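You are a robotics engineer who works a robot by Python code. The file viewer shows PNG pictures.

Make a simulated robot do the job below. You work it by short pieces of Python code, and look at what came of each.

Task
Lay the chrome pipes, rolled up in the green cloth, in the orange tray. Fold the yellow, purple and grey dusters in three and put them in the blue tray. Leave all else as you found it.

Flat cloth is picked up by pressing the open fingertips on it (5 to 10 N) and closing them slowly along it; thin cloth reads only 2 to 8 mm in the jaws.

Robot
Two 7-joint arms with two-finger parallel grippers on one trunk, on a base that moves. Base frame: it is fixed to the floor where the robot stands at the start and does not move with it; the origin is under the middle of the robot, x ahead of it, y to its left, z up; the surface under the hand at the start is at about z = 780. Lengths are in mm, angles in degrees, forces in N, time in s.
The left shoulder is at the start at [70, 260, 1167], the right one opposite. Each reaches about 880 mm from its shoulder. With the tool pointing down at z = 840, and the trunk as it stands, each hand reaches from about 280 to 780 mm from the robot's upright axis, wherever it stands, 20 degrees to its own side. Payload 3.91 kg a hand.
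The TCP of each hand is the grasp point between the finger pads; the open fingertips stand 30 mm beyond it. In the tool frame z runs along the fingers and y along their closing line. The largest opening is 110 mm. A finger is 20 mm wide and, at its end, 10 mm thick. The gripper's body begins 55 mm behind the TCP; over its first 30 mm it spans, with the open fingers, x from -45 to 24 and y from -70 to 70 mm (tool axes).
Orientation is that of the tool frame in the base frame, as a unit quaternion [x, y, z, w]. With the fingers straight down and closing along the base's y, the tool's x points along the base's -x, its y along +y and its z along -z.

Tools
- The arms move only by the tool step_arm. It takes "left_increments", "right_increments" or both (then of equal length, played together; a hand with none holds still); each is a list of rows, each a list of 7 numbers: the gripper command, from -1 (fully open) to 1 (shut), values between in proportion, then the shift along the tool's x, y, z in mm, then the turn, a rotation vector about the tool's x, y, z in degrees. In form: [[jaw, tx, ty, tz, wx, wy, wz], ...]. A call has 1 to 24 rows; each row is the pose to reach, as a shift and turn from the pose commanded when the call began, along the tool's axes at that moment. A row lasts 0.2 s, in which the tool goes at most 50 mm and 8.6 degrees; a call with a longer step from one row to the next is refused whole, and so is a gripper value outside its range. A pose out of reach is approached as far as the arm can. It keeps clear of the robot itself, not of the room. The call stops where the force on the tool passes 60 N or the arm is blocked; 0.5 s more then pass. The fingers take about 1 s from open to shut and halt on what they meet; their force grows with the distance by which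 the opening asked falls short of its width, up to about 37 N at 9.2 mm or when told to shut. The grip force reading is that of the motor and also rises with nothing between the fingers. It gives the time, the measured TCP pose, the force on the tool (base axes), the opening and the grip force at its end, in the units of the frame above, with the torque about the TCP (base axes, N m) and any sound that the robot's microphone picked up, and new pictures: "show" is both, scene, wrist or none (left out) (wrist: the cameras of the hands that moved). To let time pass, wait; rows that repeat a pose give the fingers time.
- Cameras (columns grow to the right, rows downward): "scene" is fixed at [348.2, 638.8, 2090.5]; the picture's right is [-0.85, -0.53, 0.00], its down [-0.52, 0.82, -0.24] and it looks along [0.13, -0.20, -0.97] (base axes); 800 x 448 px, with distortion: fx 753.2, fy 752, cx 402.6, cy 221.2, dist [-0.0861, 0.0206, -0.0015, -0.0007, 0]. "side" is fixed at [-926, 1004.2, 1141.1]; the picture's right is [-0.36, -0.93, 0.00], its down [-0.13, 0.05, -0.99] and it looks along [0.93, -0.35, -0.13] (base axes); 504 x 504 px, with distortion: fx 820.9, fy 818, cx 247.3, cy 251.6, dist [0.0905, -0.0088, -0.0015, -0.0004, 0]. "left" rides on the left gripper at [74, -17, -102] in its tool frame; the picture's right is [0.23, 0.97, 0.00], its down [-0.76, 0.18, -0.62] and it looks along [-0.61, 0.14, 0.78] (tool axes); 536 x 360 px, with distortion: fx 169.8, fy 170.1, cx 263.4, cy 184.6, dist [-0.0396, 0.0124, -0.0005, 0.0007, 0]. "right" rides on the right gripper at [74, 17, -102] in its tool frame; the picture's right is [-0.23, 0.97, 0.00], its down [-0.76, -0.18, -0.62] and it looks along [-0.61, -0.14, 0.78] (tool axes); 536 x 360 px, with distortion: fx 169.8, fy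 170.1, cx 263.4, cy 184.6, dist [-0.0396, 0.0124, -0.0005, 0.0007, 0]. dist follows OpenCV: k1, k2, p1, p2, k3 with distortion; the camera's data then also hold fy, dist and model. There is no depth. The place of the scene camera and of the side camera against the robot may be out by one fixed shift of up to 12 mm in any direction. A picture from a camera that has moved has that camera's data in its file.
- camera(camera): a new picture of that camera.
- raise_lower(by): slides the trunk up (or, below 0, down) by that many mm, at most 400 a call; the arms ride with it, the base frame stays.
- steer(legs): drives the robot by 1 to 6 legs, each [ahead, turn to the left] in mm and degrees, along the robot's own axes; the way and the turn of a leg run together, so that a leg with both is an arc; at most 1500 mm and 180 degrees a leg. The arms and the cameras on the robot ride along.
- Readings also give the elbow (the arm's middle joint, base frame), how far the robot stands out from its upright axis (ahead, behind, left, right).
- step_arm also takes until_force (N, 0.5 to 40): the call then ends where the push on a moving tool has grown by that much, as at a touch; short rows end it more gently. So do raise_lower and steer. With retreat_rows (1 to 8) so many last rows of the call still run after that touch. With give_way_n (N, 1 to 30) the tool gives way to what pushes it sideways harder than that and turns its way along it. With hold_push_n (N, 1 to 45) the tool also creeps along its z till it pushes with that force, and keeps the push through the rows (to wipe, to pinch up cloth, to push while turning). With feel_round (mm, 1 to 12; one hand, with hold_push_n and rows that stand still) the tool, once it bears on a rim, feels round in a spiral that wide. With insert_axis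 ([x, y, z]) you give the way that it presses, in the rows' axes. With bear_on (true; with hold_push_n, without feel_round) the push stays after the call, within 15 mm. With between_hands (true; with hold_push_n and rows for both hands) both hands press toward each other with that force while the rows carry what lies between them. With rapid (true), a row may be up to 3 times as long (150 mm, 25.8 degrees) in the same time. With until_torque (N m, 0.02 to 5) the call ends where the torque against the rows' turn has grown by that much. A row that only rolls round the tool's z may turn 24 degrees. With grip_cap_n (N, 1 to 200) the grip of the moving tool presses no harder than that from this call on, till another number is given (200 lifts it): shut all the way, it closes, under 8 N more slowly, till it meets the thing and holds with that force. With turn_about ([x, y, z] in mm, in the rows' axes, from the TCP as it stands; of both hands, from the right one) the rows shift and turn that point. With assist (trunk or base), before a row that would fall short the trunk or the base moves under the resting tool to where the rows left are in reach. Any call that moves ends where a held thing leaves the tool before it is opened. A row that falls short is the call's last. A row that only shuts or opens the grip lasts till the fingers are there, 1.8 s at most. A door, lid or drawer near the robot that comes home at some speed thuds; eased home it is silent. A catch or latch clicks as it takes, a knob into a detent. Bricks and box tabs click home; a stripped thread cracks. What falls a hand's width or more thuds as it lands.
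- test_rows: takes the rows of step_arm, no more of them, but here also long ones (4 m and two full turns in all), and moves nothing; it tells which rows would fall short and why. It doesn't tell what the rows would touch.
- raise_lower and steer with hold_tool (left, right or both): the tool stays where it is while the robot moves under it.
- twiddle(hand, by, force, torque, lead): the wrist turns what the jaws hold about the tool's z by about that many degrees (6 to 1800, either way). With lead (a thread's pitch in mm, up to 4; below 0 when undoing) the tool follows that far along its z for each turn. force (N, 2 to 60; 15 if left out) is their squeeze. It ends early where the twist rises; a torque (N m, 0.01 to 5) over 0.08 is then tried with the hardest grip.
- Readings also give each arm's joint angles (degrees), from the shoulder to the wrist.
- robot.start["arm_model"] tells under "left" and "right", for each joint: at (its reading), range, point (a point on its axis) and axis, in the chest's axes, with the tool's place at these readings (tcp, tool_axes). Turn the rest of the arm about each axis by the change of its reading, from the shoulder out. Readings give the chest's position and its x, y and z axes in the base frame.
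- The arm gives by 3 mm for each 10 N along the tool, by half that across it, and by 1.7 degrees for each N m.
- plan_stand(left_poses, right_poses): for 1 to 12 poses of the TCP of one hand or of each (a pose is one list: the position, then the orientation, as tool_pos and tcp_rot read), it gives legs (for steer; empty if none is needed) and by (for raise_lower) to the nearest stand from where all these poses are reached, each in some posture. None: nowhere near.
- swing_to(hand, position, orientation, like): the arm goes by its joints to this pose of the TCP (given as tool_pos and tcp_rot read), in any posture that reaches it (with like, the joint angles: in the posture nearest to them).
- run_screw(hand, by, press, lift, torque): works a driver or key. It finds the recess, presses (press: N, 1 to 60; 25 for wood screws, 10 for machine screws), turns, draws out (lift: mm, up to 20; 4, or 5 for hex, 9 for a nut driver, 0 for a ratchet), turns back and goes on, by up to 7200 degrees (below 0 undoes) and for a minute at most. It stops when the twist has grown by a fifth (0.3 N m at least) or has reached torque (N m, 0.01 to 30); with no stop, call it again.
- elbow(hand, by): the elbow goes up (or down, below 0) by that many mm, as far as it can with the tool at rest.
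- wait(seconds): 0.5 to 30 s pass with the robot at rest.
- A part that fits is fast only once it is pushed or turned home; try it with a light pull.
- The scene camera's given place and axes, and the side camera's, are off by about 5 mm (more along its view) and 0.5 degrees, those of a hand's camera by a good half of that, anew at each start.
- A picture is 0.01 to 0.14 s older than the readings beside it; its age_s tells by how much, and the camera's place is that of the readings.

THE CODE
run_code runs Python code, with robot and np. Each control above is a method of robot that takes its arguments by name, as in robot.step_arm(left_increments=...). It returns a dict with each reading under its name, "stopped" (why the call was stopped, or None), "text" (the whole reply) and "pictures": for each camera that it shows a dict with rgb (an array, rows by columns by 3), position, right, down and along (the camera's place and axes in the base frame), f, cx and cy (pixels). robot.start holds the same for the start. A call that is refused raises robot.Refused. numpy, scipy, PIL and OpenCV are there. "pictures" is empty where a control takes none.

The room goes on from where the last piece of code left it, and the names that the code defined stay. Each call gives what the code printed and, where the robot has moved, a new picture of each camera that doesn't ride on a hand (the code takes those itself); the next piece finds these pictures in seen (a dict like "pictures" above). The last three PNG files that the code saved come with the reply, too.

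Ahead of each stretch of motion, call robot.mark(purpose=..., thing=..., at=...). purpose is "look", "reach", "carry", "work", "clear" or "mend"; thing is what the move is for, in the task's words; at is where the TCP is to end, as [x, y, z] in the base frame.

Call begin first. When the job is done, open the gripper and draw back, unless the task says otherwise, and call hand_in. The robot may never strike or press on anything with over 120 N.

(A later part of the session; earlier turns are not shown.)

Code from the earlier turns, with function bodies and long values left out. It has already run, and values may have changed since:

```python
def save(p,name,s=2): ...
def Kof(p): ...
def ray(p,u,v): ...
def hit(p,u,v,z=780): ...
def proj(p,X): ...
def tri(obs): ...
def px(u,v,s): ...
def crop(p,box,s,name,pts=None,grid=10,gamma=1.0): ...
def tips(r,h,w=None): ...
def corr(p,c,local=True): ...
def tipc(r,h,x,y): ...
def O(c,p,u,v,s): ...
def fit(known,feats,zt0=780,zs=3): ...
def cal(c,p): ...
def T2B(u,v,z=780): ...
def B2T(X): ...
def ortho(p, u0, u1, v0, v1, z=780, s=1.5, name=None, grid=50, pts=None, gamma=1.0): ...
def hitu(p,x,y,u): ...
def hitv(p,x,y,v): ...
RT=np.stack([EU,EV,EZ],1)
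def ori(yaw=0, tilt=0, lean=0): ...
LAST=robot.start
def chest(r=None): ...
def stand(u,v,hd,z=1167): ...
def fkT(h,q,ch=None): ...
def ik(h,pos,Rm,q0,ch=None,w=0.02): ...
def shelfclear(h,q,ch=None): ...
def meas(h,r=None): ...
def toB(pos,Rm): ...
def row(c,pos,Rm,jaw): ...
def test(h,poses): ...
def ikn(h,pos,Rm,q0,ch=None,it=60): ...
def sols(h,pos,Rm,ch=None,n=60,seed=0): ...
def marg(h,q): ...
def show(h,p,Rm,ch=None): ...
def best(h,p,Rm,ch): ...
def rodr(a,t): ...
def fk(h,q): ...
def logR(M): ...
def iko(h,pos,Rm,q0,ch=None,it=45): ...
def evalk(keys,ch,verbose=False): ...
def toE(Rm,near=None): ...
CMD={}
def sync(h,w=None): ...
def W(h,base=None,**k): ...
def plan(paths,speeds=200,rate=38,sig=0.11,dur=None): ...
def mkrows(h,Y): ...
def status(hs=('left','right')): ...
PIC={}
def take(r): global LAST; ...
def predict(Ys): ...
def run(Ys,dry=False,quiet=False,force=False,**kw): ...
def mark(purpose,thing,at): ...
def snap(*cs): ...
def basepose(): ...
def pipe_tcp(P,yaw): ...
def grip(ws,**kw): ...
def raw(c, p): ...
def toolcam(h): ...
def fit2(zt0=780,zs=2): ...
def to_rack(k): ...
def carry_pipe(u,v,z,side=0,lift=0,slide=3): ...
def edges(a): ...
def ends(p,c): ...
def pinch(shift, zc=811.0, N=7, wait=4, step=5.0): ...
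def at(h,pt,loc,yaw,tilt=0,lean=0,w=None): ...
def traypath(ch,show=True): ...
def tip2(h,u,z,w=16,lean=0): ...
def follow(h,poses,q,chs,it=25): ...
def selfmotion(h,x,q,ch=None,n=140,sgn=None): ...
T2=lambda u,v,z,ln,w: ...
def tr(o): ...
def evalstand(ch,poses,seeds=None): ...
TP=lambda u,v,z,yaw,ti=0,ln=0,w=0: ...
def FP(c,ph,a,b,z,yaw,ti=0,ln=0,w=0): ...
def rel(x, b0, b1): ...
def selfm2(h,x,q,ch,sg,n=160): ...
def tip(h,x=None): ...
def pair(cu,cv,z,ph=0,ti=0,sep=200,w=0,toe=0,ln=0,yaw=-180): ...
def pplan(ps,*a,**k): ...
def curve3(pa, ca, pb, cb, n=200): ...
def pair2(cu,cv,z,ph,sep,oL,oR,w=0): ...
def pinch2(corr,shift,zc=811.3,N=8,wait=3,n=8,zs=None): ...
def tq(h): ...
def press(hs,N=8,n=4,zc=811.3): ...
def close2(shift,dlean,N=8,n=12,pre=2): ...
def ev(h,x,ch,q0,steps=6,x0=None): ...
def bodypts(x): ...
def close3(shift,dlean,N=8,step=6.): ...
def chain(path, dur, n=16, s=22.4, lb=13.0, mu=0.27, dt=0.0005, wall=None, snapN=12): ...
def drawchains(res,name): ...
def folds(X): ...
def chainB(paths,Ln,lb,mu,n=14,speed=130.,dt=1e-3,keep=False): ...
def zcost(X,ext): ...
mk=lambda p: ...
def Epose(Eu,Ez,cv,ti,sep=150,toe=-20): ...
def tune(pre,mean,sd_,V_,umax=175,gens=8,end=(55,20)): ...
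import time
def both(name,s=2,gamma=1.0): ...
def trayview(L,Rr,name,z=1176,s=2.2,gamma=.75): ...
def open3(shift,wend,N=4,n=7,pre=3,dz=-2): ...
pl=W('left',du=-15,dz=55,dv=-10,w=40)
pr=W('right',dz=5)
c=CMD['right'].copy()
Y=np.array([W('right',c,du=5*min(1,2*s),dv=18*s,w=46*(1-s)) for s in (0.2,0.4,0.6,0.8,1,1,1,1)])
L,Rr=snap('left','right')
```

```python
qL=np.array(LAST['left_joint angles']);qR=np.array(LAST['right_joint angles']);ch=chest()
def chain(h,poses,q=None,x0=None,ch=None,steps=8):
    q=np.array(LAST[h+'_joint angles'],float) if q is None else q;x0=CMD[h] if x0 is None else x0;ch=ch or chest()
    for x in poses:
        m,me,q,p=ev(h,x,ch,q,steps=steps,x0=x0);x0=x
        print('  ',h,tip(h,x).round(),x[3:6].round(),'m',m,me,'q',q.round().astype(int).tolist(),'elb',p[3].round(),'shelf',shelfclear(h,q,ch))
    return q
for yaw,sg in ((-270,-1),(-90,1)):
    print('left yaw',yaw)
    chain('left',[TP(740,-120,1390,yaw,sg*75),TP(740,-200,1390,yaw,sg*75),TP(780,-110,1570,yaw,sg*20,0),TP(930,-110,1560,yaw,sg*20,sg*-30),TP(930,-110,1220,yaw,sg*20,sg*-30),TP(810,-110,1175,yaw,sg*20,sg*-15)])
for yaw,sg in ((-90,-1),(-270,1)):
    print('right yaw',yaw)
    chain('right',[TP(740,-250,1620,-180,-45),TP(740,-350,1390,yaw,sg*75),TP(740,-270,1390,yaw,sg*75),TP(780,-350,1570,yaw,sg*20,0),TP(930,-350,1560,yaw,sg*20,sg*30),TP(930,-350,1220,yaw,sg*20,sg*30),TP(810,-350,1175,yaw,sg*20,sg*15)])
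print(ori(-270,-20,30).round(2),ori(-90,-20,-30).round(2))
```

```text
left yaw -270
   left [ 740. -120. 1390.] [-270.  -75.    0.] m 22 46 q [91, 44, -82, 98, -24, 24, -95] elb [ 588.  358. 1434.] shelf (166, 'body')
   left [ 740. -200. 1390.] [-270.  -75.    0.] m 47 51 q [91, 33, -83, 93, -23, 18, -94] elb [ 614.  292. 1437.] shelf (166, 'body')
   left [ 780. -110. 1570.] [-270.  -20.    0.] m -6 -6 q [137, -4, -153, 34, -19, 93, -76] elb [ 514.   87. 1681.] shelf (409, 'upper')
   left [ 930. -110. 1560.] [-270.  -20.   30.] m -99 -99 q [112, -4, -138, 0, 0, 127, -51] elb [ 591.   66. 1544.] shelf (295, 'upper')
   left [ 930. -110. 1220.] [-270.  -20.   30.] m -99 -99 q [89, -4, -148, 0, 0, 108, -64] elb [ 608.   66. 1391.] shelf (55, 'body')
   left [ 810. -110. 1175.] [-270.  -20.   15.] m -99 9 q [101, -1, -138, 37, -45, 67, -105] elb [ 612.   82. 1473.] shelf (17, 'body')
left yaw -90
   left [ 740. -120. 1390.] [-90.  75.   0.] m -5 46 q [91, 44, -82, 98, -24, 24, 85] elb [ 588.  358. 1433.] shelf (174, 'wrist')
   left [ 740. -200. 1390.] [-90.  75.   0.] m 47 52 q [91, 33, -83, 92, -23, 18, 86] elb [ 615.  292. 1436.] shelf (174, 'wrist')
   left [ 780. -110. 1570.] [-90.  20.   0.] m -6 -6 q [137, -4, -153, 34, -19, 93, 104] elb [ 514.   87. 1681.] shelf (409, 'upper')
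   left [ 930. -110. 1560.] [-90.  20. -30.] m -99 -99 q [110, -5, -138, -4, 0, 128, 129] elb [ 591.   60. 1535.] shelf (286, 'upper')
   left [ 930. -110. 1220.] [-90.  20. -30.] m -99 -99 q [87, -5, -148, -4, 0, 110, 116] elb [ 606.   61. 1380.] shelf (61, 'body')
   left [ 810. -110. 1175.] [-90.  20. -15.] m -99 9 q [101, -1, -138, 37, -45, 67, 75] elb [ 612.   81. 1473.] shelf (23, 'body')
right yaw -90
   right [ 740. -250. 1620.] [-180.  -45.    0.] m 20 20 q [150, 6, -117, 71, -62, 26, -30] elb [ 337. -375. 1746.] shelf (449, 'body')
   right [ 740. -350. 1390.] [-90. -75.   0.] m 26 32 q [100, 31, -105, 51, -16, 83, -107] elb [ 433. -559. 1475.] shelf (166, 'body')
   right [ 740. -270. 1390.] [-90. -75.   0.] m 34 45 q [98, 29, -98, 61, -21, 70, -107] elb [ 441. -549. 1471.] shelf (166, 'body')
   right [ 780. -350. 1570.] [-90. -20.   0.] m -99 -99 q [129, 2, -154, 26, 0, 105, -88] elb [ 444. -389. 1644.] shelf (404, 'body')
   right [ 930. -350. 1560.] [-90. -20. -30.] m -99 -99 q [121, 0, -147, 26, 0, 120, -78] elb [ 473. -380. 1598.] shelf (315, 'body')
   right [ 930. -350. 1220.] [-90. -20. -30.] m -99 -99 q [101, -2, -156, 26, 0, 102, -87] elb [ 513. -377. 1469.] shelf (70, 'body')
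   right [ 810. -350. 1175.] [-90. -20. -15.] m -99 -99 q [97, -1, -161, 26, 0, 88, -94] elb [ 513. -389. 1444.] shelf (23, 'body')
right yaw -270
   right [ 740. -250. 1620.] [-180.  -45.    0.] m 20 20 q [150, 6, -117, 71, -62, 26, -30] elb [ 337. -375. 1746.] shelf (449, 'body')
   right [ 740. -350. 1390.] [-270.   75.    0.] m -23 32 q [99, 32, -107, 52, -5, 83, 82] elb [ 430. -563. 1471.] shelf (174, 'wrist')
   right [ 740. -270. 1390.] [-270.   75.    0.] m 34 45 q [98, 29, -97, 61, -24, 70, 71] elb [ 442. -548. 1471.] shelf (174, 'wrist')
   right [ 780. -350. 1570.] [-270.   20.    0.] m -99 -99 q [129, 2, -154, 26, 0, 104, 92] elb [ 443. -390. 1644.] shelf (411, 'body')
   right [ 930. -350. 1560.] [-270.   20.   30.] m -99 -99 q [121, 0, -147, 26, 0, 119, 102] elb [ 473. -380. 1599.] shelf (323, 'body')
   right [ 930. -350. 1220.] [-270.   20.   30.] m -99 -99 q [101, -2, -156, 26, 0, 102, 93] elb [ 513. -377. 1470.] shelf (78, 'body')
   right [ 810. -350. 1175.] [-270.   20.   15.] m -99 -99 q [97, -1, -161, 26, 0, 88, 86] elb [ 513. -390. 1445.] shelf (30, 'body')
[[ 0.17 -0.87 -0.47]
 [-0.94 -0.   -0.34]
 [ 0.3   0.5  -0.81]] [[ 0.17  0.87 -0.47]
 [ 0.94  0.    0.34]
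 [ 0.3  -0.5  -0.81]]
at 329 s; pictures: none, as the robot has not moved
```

```python
def FP(h,u,v,z,inw=0,fwd=0,w=0,yaw=None):
    # flat clamp pose, camera on the inner side; inw: fingers point inward; fwd: fingers point to +u
    return TP(u,v,z,-270 if yaw is None else yaw,-inw,-fwd,w) if h=='left' else TP(u,v,z,-90 if yaw is None else yaw,-inw,fwd,w)
for inw in (0,15,30):
  print('inw',inw)
  chain('left',[FP('left',740,-200,1390,75),FP('left',780,-110,1570,inw,40),FP('left',930,-110,1560,inw,50),FP('left',815,-110,1400,inw,30),FP('left',945,-110,1230,inw,40),FP('left',810,-110,1175,inw,20)])
  chain('right',[FP('right',740,-270,1390,75),FP('right',780,-350,1570,inw,40),FP('right',930,-350,1560,inw,50),FP('right',815,-350,1400,inw,30),FP('right',945,-350,1230,inw,40),FP('right',810,-350,1175,inw,20)])
```

```text
inw 0
   left [ 740. -200. 1390.] [-270.  -75.    0.] m 21 51 q [91, 33, -83, 93, -23, 18, -93] elb [ 614.  292. 1437.] shelf (166, 'body')
   left [ 780. -110. 1570.] [-270.    0.  -40.] m 15 15 q [149, -6, -128, 65, -69, 31, -102] elb [ 443.   79. 1735.] shelf (383, 'body')
   left [ 930. -110. 1560.] [-270.    0.  -50.] m 1 1 q [128, -16, -146, 25, -60, 35, -117] elb [ 516.    6. 1629.] shelf (353, 'body')
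   left [ 815. -110. 1400.] [-270.    0.  -30.] m 11 19 q [132, -1, -126, 71, -65, 21, -96] elb [ 529.   89. 1664.] shelf (230, 'body')
   left [ 945. -110. 1230.] [-270.    0.  -40.] m 19 22 q [101, -1, -113, 45, -61, -11, -119] elb [ 607.   69. 1485.] shelf (42, 'body')
   left [ 810. -110. 1175.] [-270.    0.  -20.] m 21 21 q [107, 1, -122, 71, -63, 7, -96] elb [ 604.   90. 1524.] shelf (20, 'body')
   right [ 740. -270. 1390.] [-90. -75.   0.] m 27 45 q [98, 29, -98, 61, -22, 70, -108] elb [ 441. -549. 1471.] shelf (166, 'body')
   right [ 780. -350. 1570.] [-90.   0.  40.] m 23 23 q [142, 11, -122, 64, -61, 28, -132] elb [ 369. -421. 1712.] shelf (383, 'body')
   right [ 930. -350. 1560.] [-90.   0.  50.] m -6 -6 q [123, -8, -153, 18, -29, 50, -121] elb [ 475. -325. 1603.] shelf (353, 'body')
   right [ 815. -350. 1400.] [-90.   0.  30.] m 6 25 q [126, 10, -122, 64, -59, 22, -132] elb [ 439. -430. 1634.] shelf (230, 'body')
   right [ 945. -350. 1230.] [-90.   0.  40.] m 21 21 q [99, -2, -124, 29, -41, 15, -144] elb [ 515. -364. 1465.] shelf (42, 'body')
   right [ 810. -350. 1175.] [-90.   0.  20.] m 24 27 q [104, 10, -119, 62, -57, 11, -135] elb [ 493. -439. 1501.] shelf (20, 'body')
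inw 15
   left [ 740. -200. 1390.] [-270.  -75.    0.] m 21 51 q [91, 33, -83, 93, -23, 18, -93] elb [ 614.  292. 1437.] shelf (166, 'body')
   left [ 780. -110. 1570.] [-270.  -15.  -40.] m 23 23 q [146, 9, -117, 77, -61, 22, -99] elb [ 473.  168. 1733.] shelf (378, 'body')
   left [ 930. -110. 1560.] [-270.  -15.  -50.] m 23 26 q [130, 3, -117, 45, -58, 14, -123] elb [ 540.  112. 1660.] shelf (349, 'body')
   left [ 815. -110. 1400.] [-270.  -15.  -30.] m 26 27 q [129, 12, -117, 82, -57, 13, -97] elb [ 554.  174. 1653.] shelf (224, 'body')
   left [ 945. -110. 1230.] [-270.  -15.  -40.] m 27 35 q [99, 12, -106, 60, -49, -12, -124] elb [ 625.  155. 1478.] shelf (37, 'body')
   left [ 810. -110. 1175.] [-270.  -15.  -20.] m 30 30 q [104, 15, -113, 82, -54, -1, -101] elb [ 622.  175. 1504.] shelf (14, 'body')
   right [ 740. -270. 1390.] [-90. -75.   0.] m 27 45 q [98, 29, -98, 61, -22, 70, -108] elb [ 441. -549. 1471.] shelf (166, 'body')
   right [ 780. -350. 1570.] [-90. -15.  40.] m 29 29 q [139, 19, -118, 64, -54, 35, -136] elb [ 367. -471. 1692.] shelf (378, 'body')
   right [ 930. -350. 1560.] [-90. -15.  50.] m -1 -1 q [119, -2, -148, 14, -13, 58, -117] elb [ 480. -366. 1588.] shelf (349, 'body')
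   right [ 815. -350. 1400.] [-90. -15.  30.] m 11 29 q [123, 18, -118, 64, -51, 30, -137] elb [ 431. -478. 1614.] shelf (224, 'body')
   right [ 945. -350. 1230.] [-90. -15.  40.] m 21 21 q [97, 3, -126, 28, -28, 30, -143] elb [ 511. -398. 1454.] shelf (37, 'body')
   right [ 810. -350. 1175.] [-90. -15.  20.] m 24 30 q [102, 17, -117, 62, -48, 21, -140] elb [ 479. -482. 1487.] shelf (14, 'body')
inw 30
   left [ 740. -200. 1390.] [-270.  -75.    0.] m 21 51 q [91, 33, -83, 93, -23, 18, -93] elb [ 614.  292. 1437.] shelf (166, 'body')
   left [ 780. -110. 1570.] [-270.  -30.  -40.] m 29 29 q [141, 21, -108, 85, -55, 16, -102] elb [ 506.  242. 1701.] shelf (367, 'body')
   left [ 930. -110. 1560.] [-270.  -30.  -50.] m 30 36 q [127, 14, -109, 55, -48, 14, -126] elb [ 561.  184. 1644.] shelf (341, 'body')
   left [ 815. -110. 1400.] [-270.  -30.  -30.] m 34 34 q [123, 24, -108, 89, -50, 8, -103] elb [ 576.  247. 1612.] shelf (213, 'body')
   left [ 945. -110. 1230.] [-270.  -30.  -40.] m 35 40 q [96, 21, -104, 65, -35, -4, -132] elb [ 627.  214. 1458.] shelf (27, 'body')
   left [ 810. -110. 1175.] [-270.  -30.  -20.] m 39 39 q [96, 26, -104, 87, -45, -3, -111] elb [ 624.  247. 1458.] shelf (1, 'body')
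   right [ 740. -270. 1390.] [-90. -75.   0.] m 27 45 q [98, 29, -98, 61, -22, 70, -108] elb [ 441. -549. 1471.] shelf (166, 'body')
   right [ 780. -350. 1570.] [-90. -30.  40.] m 31 31 q [134, 24, -116, 61, -45, 46, -137] elb [ 371. -505. 1665.] shelf (367, 'body')
   right [ 930. -350. 1560.] [-90. -30.  50.] m -99 -99 q [115, 3, -139, 12, 1, 65, -114] elb [ 483. -400. 1568.] shelf (335, 'body')
   right [ 815. -350. 1400.] [-90. -30.  30.] m -99 30 q [119, 23, -117, 61, -42, 41, -139] elb [ 429. -508. 1588.] shelf (213, 'body')
   right [ 945. -350. 1230.] [-90. -30.  40.] m -99 -99 q [90, 3, -136, 11, -1, 54, -127] elb [ 511. -398. 1401.] shelf (28, 'body')
   right [ 810. -350. 1175.] [-90. -30.  20.] m 15 29 q [99, 21, -118, 57, -37, 36, -143] elb [ 470. -505. 1466.] shelf (1, 'body')
at 329 s; pictures: none, as the robot has not moved
```

```python
def FO(h,u,v,z,inw=0,fwd=0,w=0,dy=0):
    # flat clamp pose with yaw -270 for both hands (left camera inside, right camera outside)
    return TP(u,v,z,-270+dy,-inw if h=='left' else inw,-fwd,w)
PR=[TP(825,-300,1250,-185,-18),TP(790,-275,1420,-225,-15,-20),FO('right',750,-250,1615,20,40)]
PL=[TP(800,-130,1300,-195,-20,0,40),TP(770,-70,1370,-235,-45,0,50),FO('left',745,-30,1400,75,0,50)]
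chain('right',PR);chain('left',PL)
Ys=plan({'left':PL,'right':PR},200,rate=38);run(Ys,dry=True)
print(proj(PIC['side'],[RT@np.array(p) for p in [(750,-200,1390),(750,-250,1200),(750,-250,1450)]]))
```

```text
right [ 825. -300. 1250.] [-185.  -18.    0.] m 19 21 q [110, -2, -124, 49, -63, 25, -40] elb [ 500. -361. 1541.] shelf (109, 'body')
   right [ 790. -275. 1420.] [-225.  -15.  -20.] m 21 24 q [130, 3, -122, 63, -60, 32, 12] elb [ 436. -380. 1656.] shelf (259, 'body')
   right [ 750. -250. 1615.] [-270.   20.  -40.] m 24 28 q [142, 14, -112, 66, -54, 37, 54] elb [ 358. -434. 1716.] shelf (427, 'body')
   left [ 800. -130. 1300.] [-195.  -20.    0.] m 16 23 q [121, 1, -122, 72, -61, 20, -20] elb [ 571.   97. 1609.] shelf (157, 'body')
   left [ 770.  -70. 1370.] [-235.  -45.    0.] m 24 37 q [119, 37, -104, 106, -47, 1, -57] elb [ 571.  323. 1577.] shelf (198, 'body')
   left [ 745.  -30. 1400.] [-270.  -75.    0.] m 37 46 q [92, 55, -82, 98, -25, 33, -97] elb [ 551.  418. 1440.] shelf (176, 'body')
 predict left 16 rows; shelf (94, 'body') (94, 'body') margin 16 end q [ 93.  55. -83.  99. -25.  33. -97.]
 predict right 16 rows; shelf (48, 'body') (48, 'body') margin 19 end q [ 142.   14. -112.   66.  -54.   37.   54.]
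  every row is in reach
[[397.22  18.01]
 [409.84 103.35]
 [413.77  -7.68]]
at 329 s; pictures: scene, side
```

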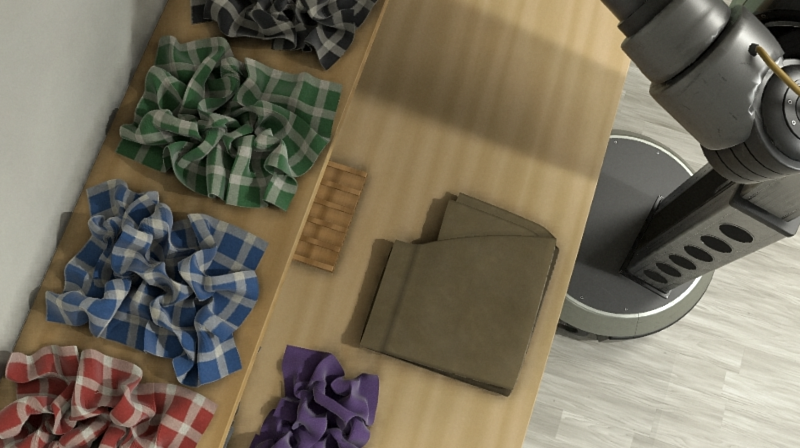

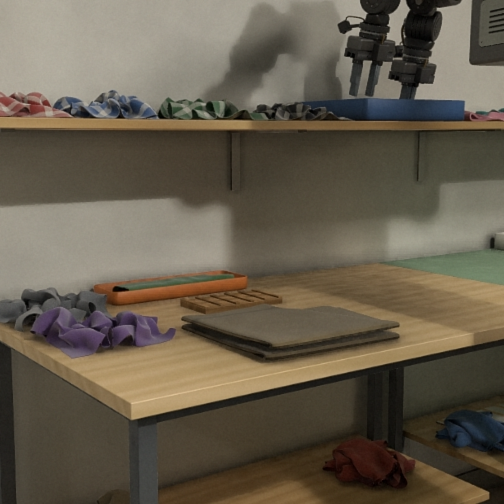

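```python
PL[-1]=FO('left',745,-60,1400,75,0,50)
mark('mend','yellow duster',PR[-1])
run(plan({'left':PL,'right':PR},190,rate=38))
time.sleep(2.5)
L,Rr=both('b.png',gamma=.8)
D,=snap('side');crop(D,(290,0,504,140),5,'c.png',grid=20)
```

```text
left at [ 746.01  -31.09 1406.6 ] [-270.06  -74.78   -0.05] w 48.1 gf 0.1 F [ 0.78  0.22 -0.8 ] q [103, 51, -102, 99, -10, 32, -90] shelf (175, 'body')
right at [ 732.82 -259.41 1636.4 ] [-270.25   20.01  -39.84] w 2.1 gf 20.9 F [-1.07  1.09  1.1 ] q [136, 13, -96, 59, -70, 29, 42] shelf (427, 'body')
at 336 s; pictures: scene, side, b.png, c.png
```

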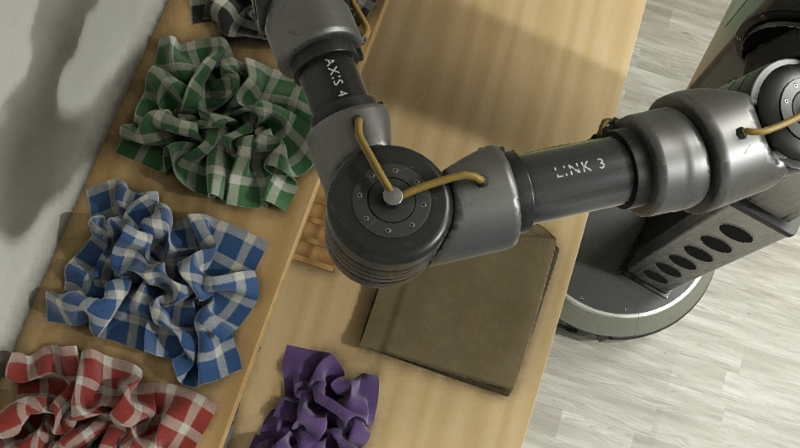

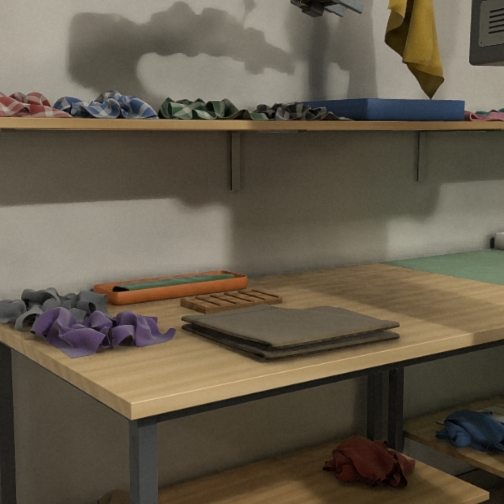

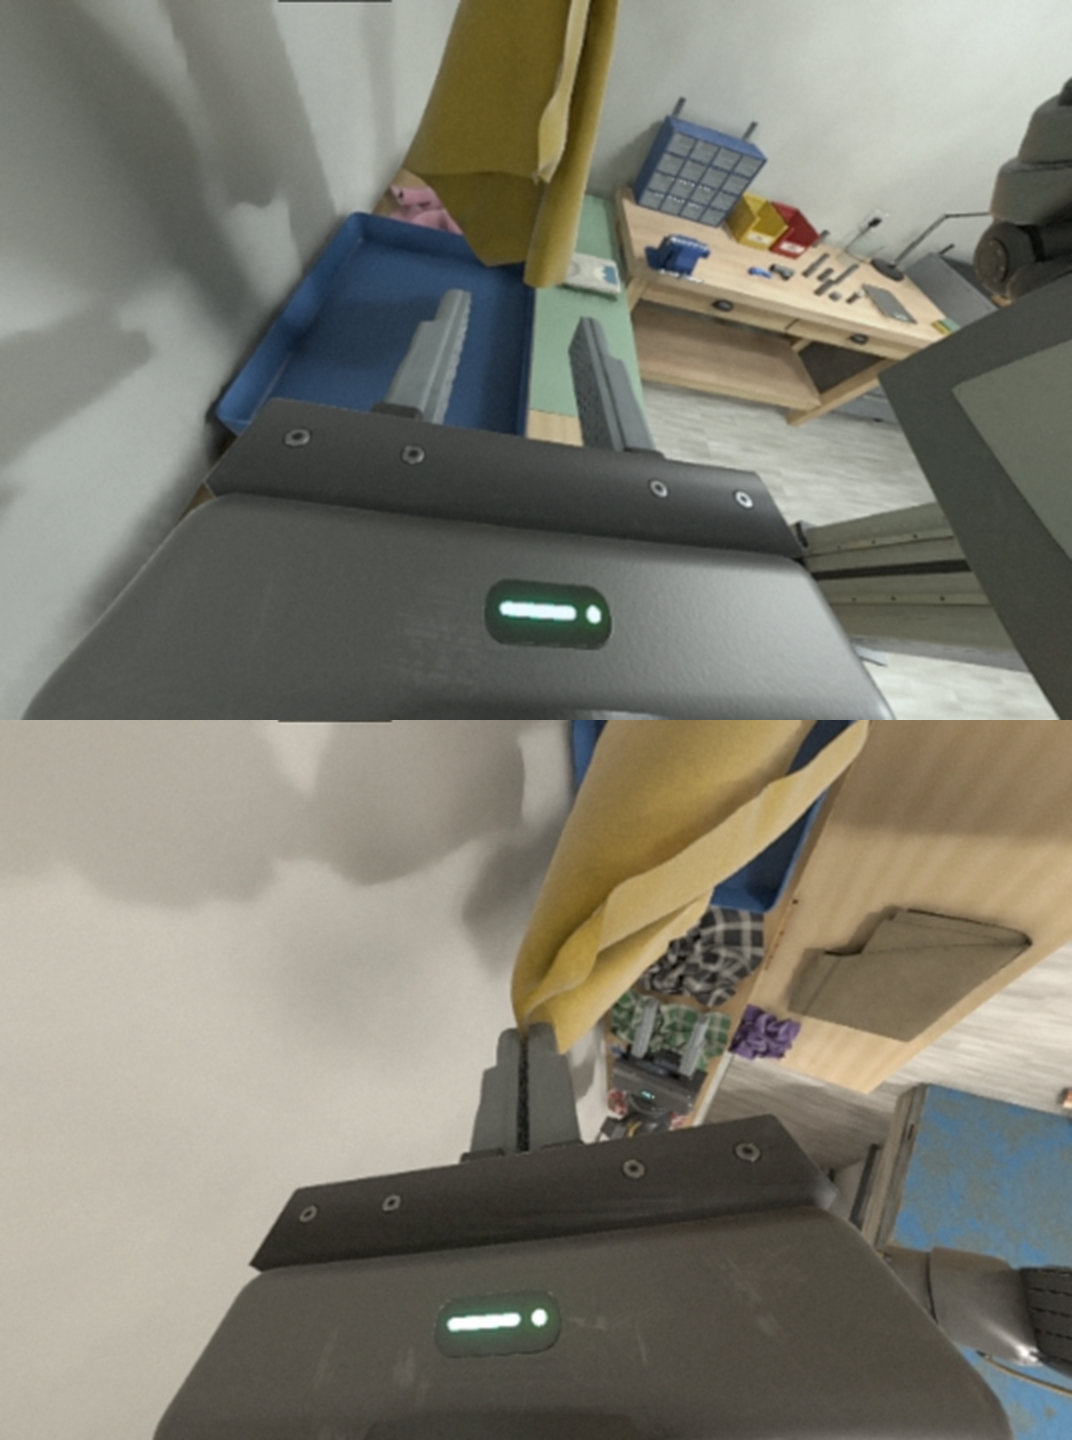

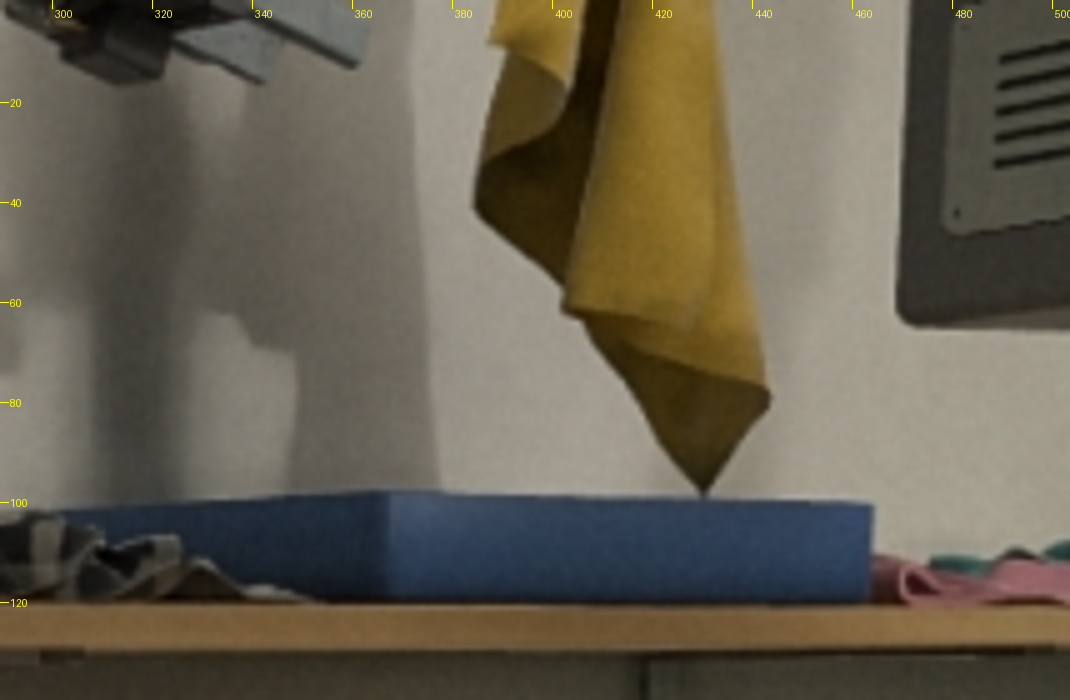

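```python
time.sleep(2)
L,Rr,D=snap('left','right','side')
crop(L,(190,0,330,170),7,'a.png',grid=10,gamma=.75);crop(D,(370,0,460,105),9,'c.png',grid=10,gamma=.8)
crop(Rr,(240,0,450,190),5,'b.png',grid=20,gamma=.9)
```

```text
at 339 s; pictures: a.png, c.png, b.png
```

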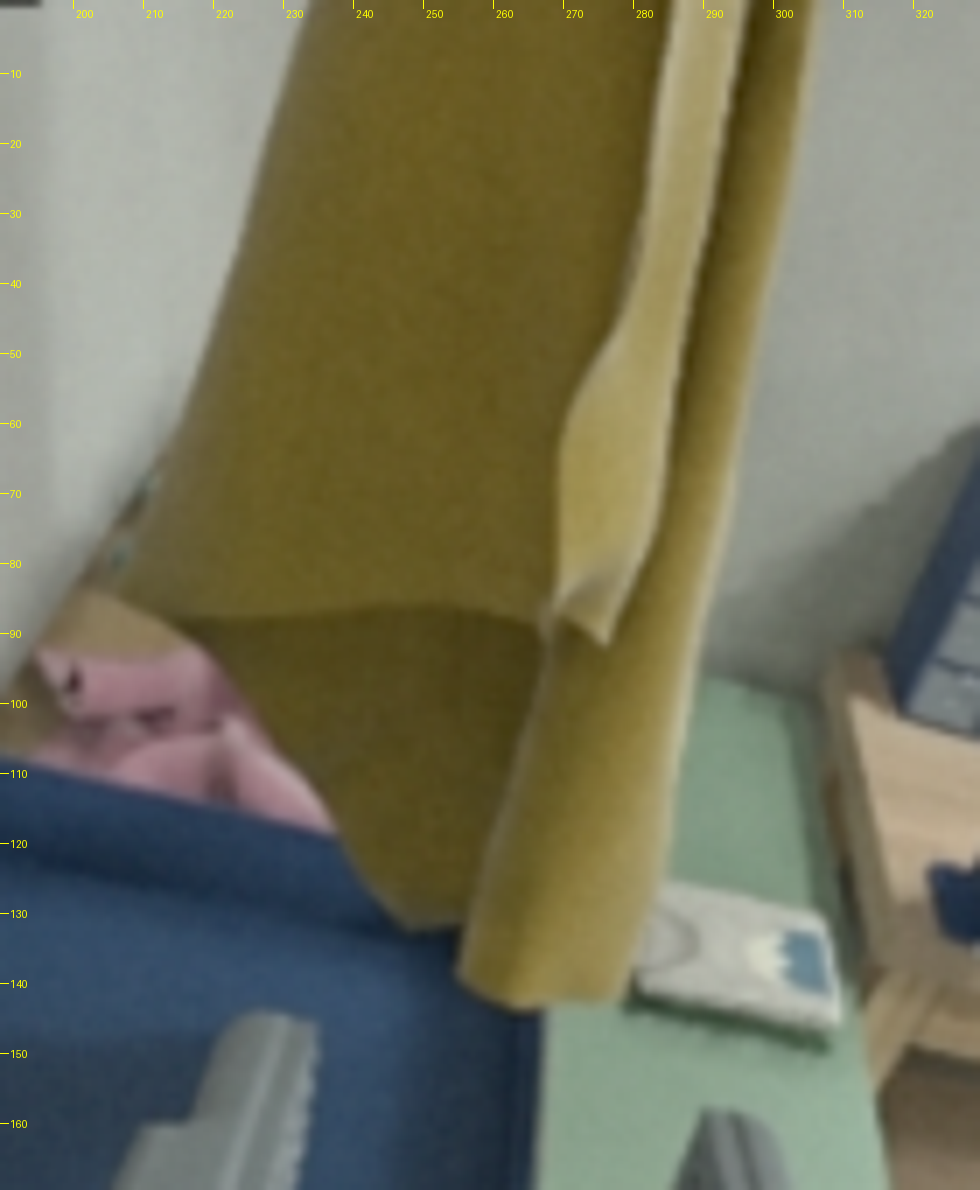

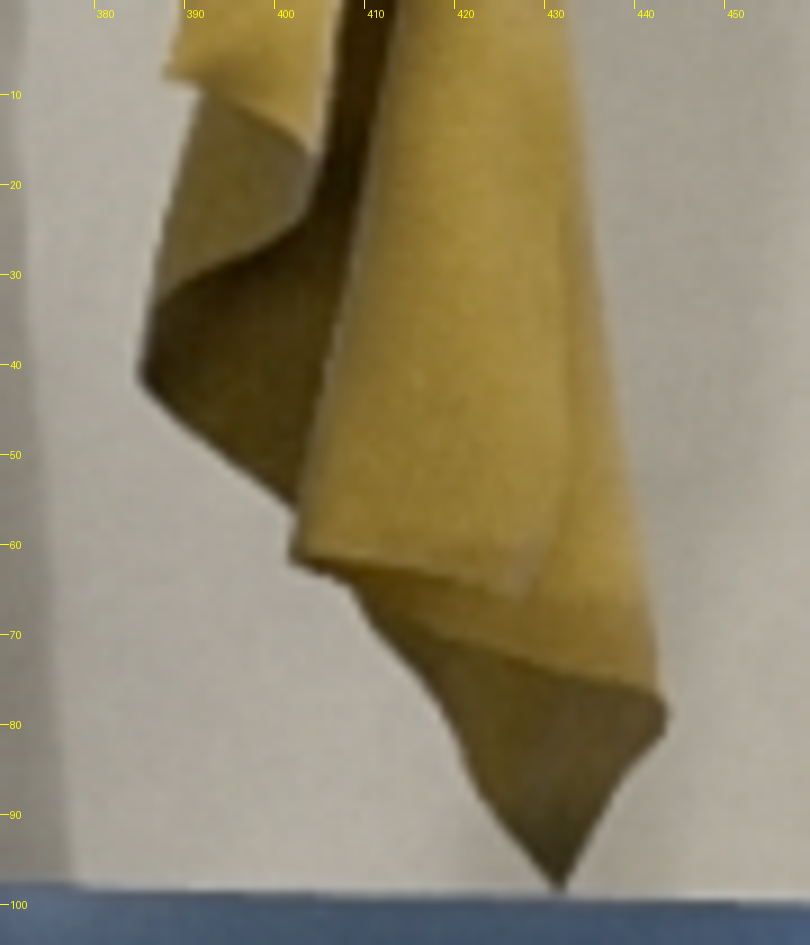

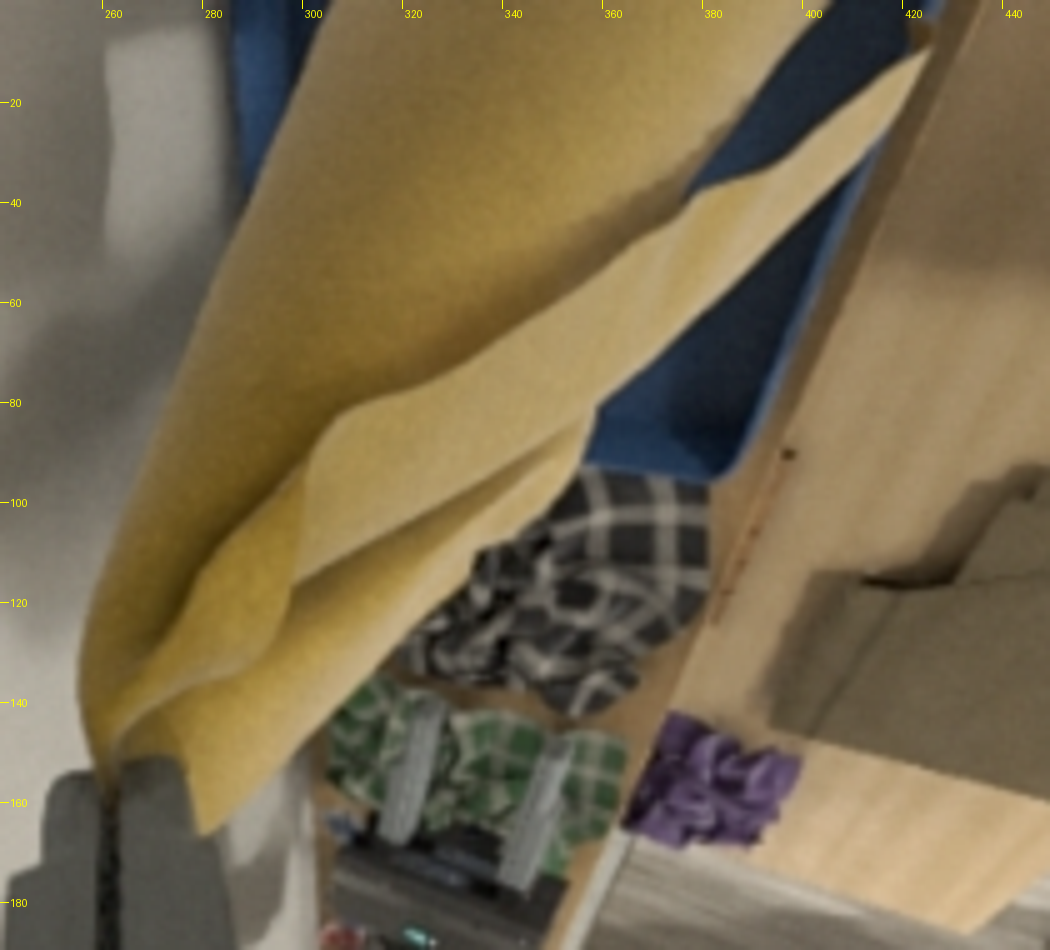

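```python
print('corner',tr([(L,276.3,91.7),(D,387.6,7.8)]))
print('fold',tr([(L,267,89),(D,404.5,18)]))
print('long corner',tr([(L,255,139),(D,401.6,62)]))
print('tail',tr([(L,248,132),(D,431.5,98.5)]))
print('left tips',tr([(L,229,146),(D,341.5,16)]),tr([(L,293,159),(D,361,12.5)]),tip('left'))
print(tip('right'))
```

```text
corner (array([ 739., -162., 1412.]), [4.5, 4.5])
fold (array([ 745., -219., 1391.]), [0.2, 0.2])
long corner (array([ 746., -217., 1294.]), [1.5, 1.5])
tail (array([ 762., -338., 1214.]), [1.7, 1.7])
left tips (array([ 781.,  -68., 1393.]), [8.1, 8.1]) (array([ 719.,  -67., 1395.]), [7.9, 7.9]) [ 745.  -60. 1400.]
[ 750. -250. 1615.]
at 339 s; pictures: none, as the robot has not moved
```

```python
T=FO('left',742,-187,1414,80,0,44)
mark('mend','yellow duster',T)
run(plan({'left':[FO('left',742,-140,1420,80,0,44),T]},[140,90],sig=.09))
time.sleep(.5)
L,Rr,D=snap('left','right','side')
crop(L,(190,20,340,220),5,'a.png',grid=10,gamma=.75);crop(D,(350,0,460,105),8,'c.png',grid=10,gamma=.8)
```

```text
left at [ 743.25 -157.84 1417.4 ] [-270.22  -79.74    0.21] w 44.2 gf 0.2 F [ 0.87  0.2  -0.7 ] q [99, 35, -99, 94, -5, 21, -86] shelf (179, 'body')
at 342 s; pictures: scene, side, a.png, c.png
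```

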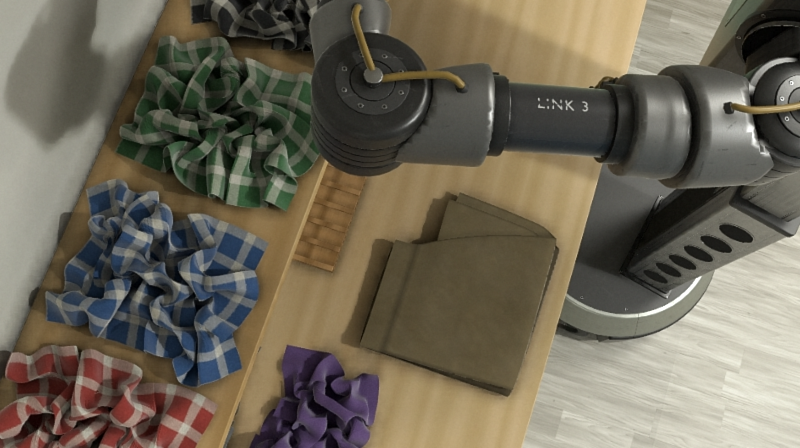

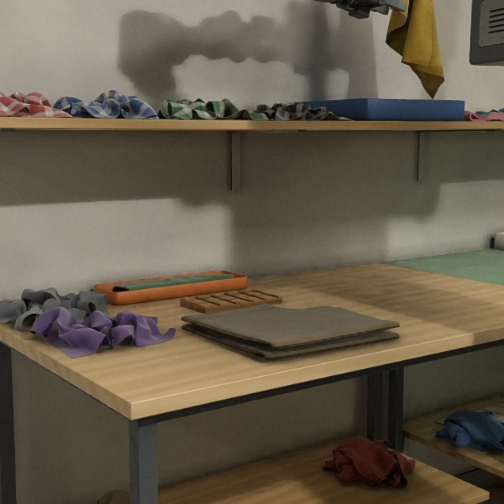

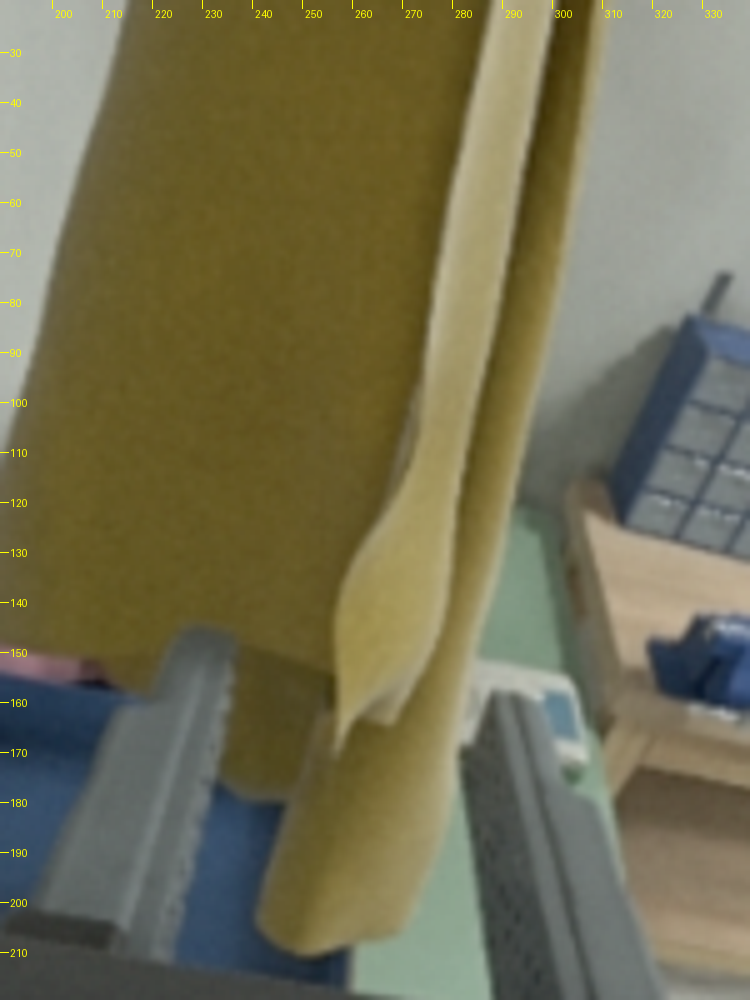

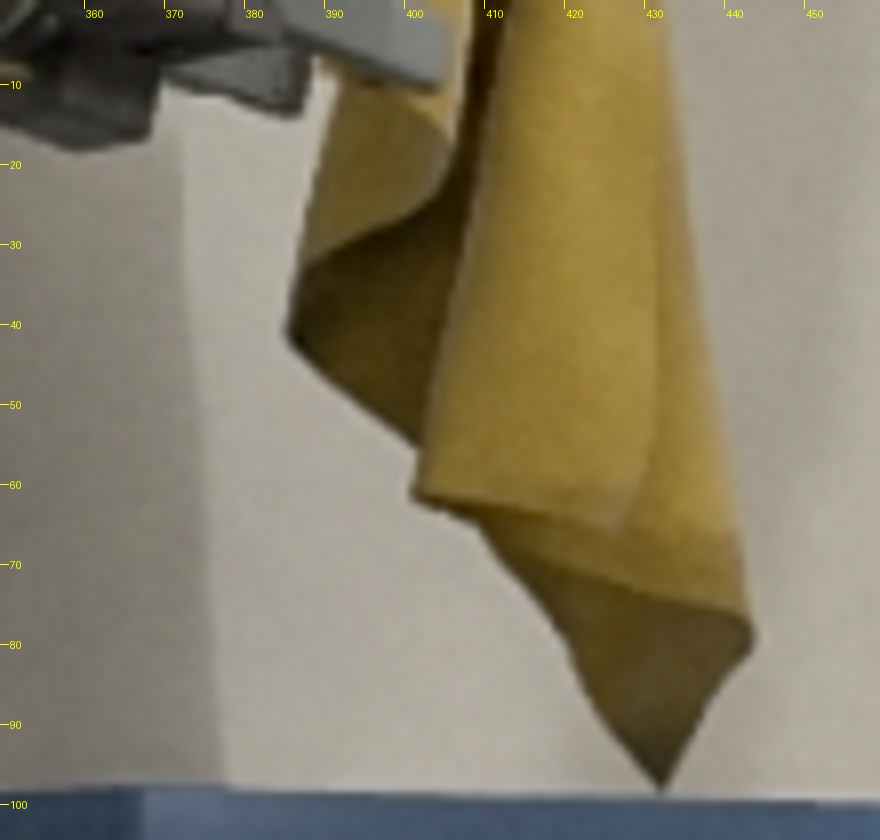

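```python
X,e=tri([(L,257,170),(D,388.8,8)]);print(B2T(X),e)
p,Rm=meas('left');print('in tool',Rm.T@(B2T(X)-p))
X2,e=tri([(L,267.5,164),(D,405.5,18)]);print(B2T(X2),e,Rm.T@(B2T(X2)-p))
for y in (-27,27):
    print(proj(D,RT@(p+Rm@np.array([-10,y,30]))),proj(L,RT@(p+Rm@np.array([10,y,30]))))
```

```text
[ 747.24 -173.48 1411.6 ] [3.2, 3.2]
in tool [-2.91 -4.07 16.41]
[ 732.24 -210.08 1389.84] [1.7, 1.7] [-17.85  10.71  56.36]
[[386.53  13.09]] [[231.19 145.86]]
[[403.74   9.98]] [[292.03 158.69]]
at 342 s; pictures: none, as the robot has not moved
```

```python
def clampto(h,dx,dy,dz,n=5,hold=3):
    c=CMD[h].copy();d=ori(*c[3:6])@np.array([dx,dy,dz],float);Y=[]
    for s in np.linspace(0,1,n+1)[1:]:
        y=c.copy();y[:3]+=d*min(1,s*2);y[6]=c[6]*(1-s);Y.append(y)
    Y+=[Y[-1].copy() for i in range(hold)]
    return run({h:np.array(Y)})
mark('mend','yellow duster',CMD['left'])
clampto('left',7,0,10,n=4,hold=3)
L,Rr,D=snap('left','right','side')
crop(L,(190,20,340,220),5,'a.png',grid=10,gamma=.75);crop(D,(350,0,460,105),8,'c.png',grid=10,gamma=.8)
```

```text
left at [ 743.74 -169.19 1422.8 ] [-270.11  -79.63    0.19] w 1.8 gf 6.7 F [ 0.97  0.17 -0.9 ] q [100, 34, -98, 92, -5, 20, -85] shelf (184, 'body')
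at 349 s; pictures: scene, side, a.png, c.png
```

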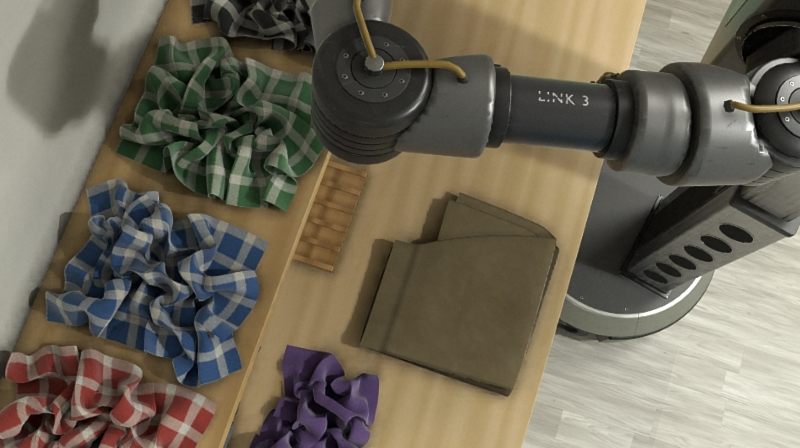

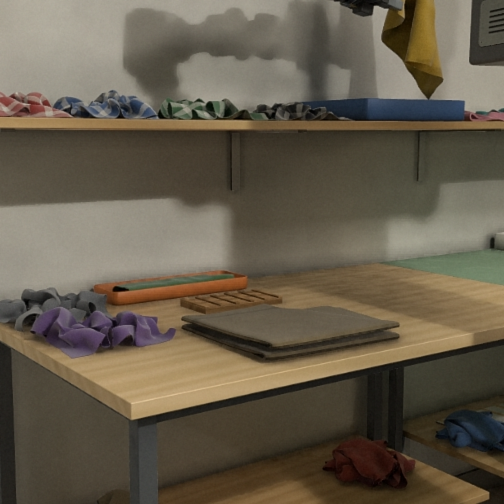

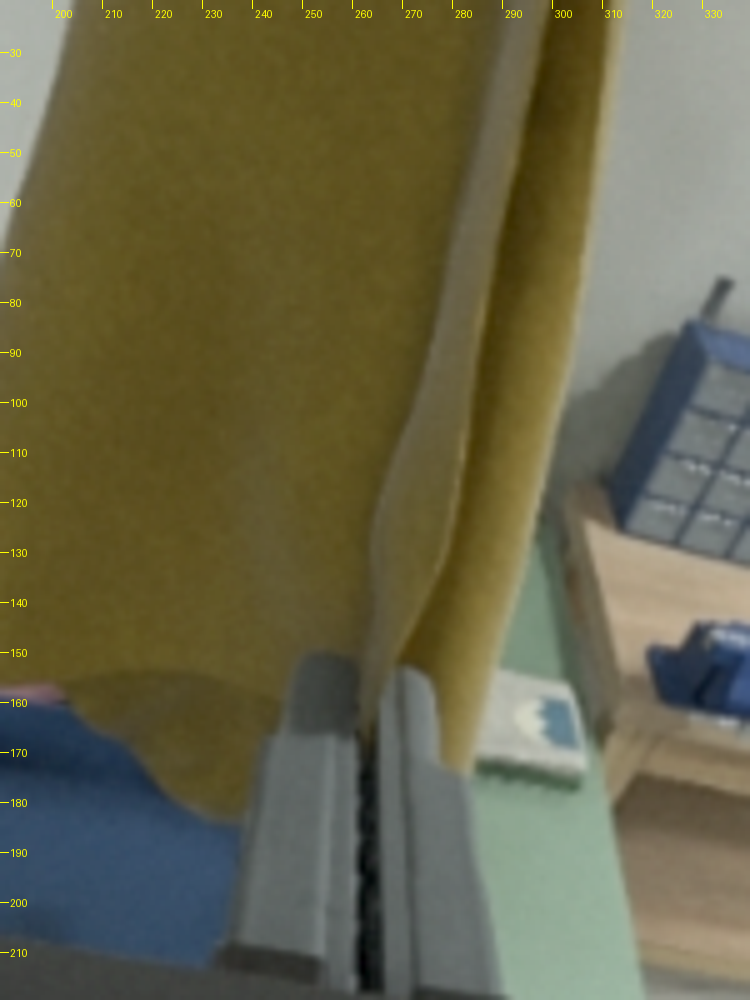

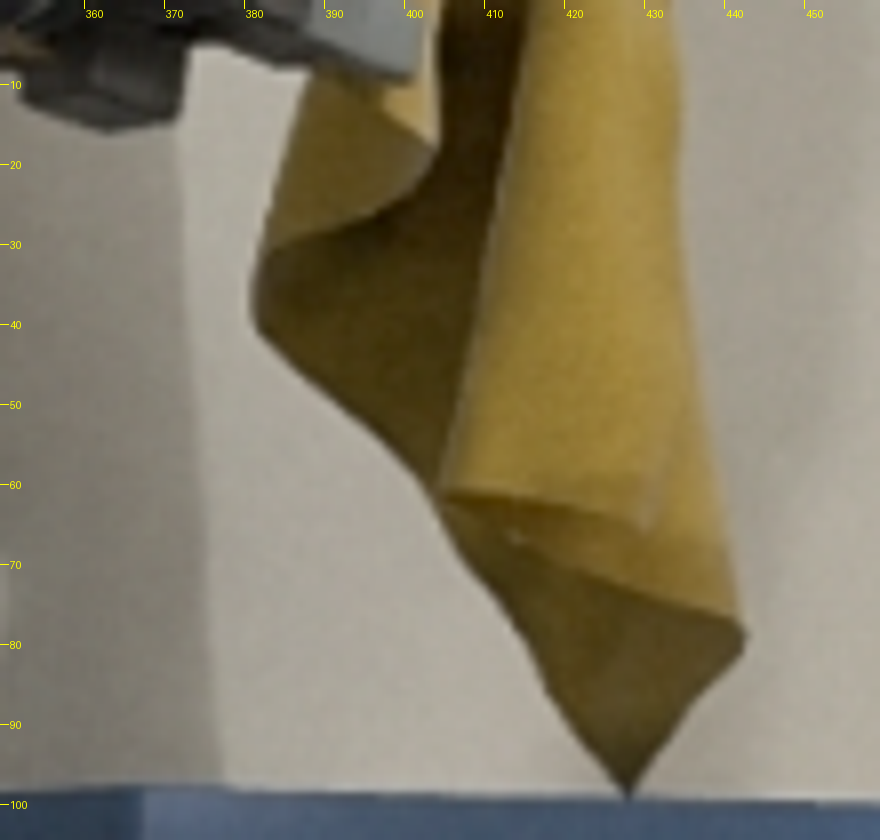

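```python
PL=[FO('left',745,-150,1460,62,10),FO('left',747,-125,1525,38,24),FO('left',750,-170,1618,5,40)]
PR=[FO('right',750,-285,1585,30,33),FO('right',750,-308,1525,45,22),FO('right',748,-275,1452,65,8)]
chain('left',PL);chain('right',PR+[FO('right',745,-370,1400,80,0,44)])
Ys=plan({'left':PL,'right':PR},160,rate=38)
print([round(np.linalg.norm(tip('left',a)-tip('right',b))) for a,b in zip(Ys['left'],Ys['right'])])
run(Ys,dry=True)
```

```text
left [ 745. -150. 1460.] [-270.  -62.  -10.] m 50 50 q [111, 36, -91, 93, -34, 23, -93] elb [ 589.  311. 1542.] shelf (251, 'body')
   left [ 747. -125. 1525.] [-270.  -38.  -24.] m 34 34 q [135, 25, -105, 87, -50, 25, -94] elb [ 530.  260. 1672.] shelf (338, 'body')
   left [ 750. -170. 1618.] [-270.   -5.  -40.] m 9 9 q [151, -14, -131, 52, -68, 43, -104] elb [ 413.   31. 1732.] shelf (432, 'body')
   right [ 750. -285. 1585.] [-270.   30.  -33.] m 28 33 q [137, 19, -113, 62, -50, 49, 50] elb [ 372. -469. 1688.] shelf (403, 'body')
   right [ 750. -308. 1525.] [-270.   45.  -22.] m 33 33 q [127, 23, -114, 57, -44, 64, 50] elb [ 402. -501. 1635.] shelf (344, 'body')
   right [ 748. -275. 1452.] [-270.   65.   -8.] m 34 43 q [110, 26, -104, 58, -30, 70, 64] elb [ 437. -529. 1541.] shelf (256, 'wrist')
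   right [ 745. -370. 1400.] [-270.   80.    0.] m 26 26 q [96, 31, -102, 44, -5, 89, 82] elb [ 436. -558. 1454.] shelf (173, 'wrist')
[198, 188, 182, 178, 171, 171, 176, 172, 165, 166, 176, 191, 196]
 predict left 13 rows; shelf (192, 'body') (192, 'body') margin 9 end q [ 151.  -14. -131.   52.  -68.   43. -104.]
 predict right 13 rows; shelf (256, 'wrist') (256, 'wrist') margin 27 end q [ 110.   26. -104.   58.  -31.   70.   64.]
  every row is in reach
at 349 s; pictures: scene, side
```

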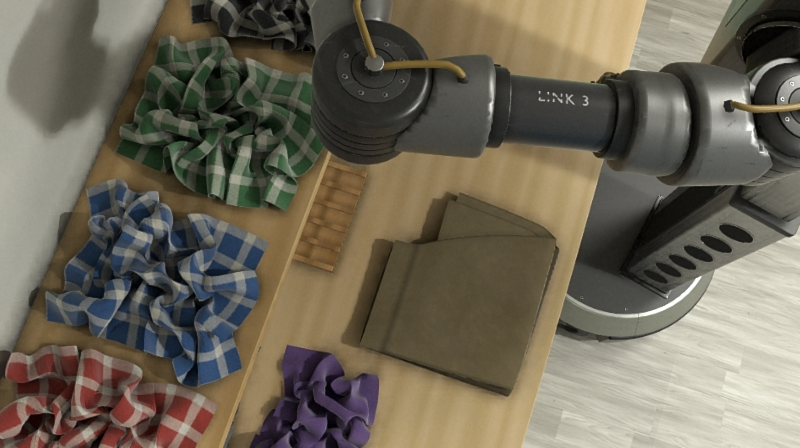

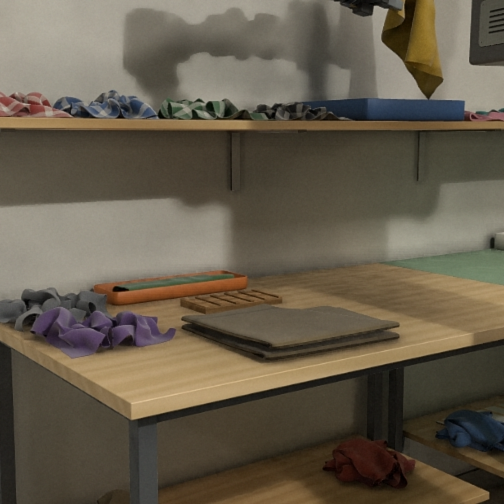

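```python
PL=[FO('left',745,-150,1470,62,10),FO('left',747,-130,1545,40,24),FO('left',750,-175,1635,12,40)]
PR=[FO('right',750,-285,1595,30,33),FO('right',750,-308,1545,45,22),FO('right',748,-275,1470,65,8)]
mark('mend','yellow duster',PL[-1])
run(plan({'left':PL,'right':PR},160,rate=38))
L,Rr=both('b.png',gamma=.8)
```

```text
left at [ 733.21 -170.5  1654.5 ] [-270.26  -11.57  -39.85] w 1.8 gf 7.2 F [ 0.75 -0.7  -2.5 ] q [152, -10, -128, 55, -61, 42, -101] shelf (437, 'upper')
right at [ 747.71 -302.04 1481.8 ] [-270.07   65.29   -8.02] w 2.1 gf 20.6 F [-0.88  1.04  2.4 ] q [111, 17, -97, 38, -68, 75, 32] shelf (274, 'wrist')
at 352 s; pictures: scene, side, b.png
```

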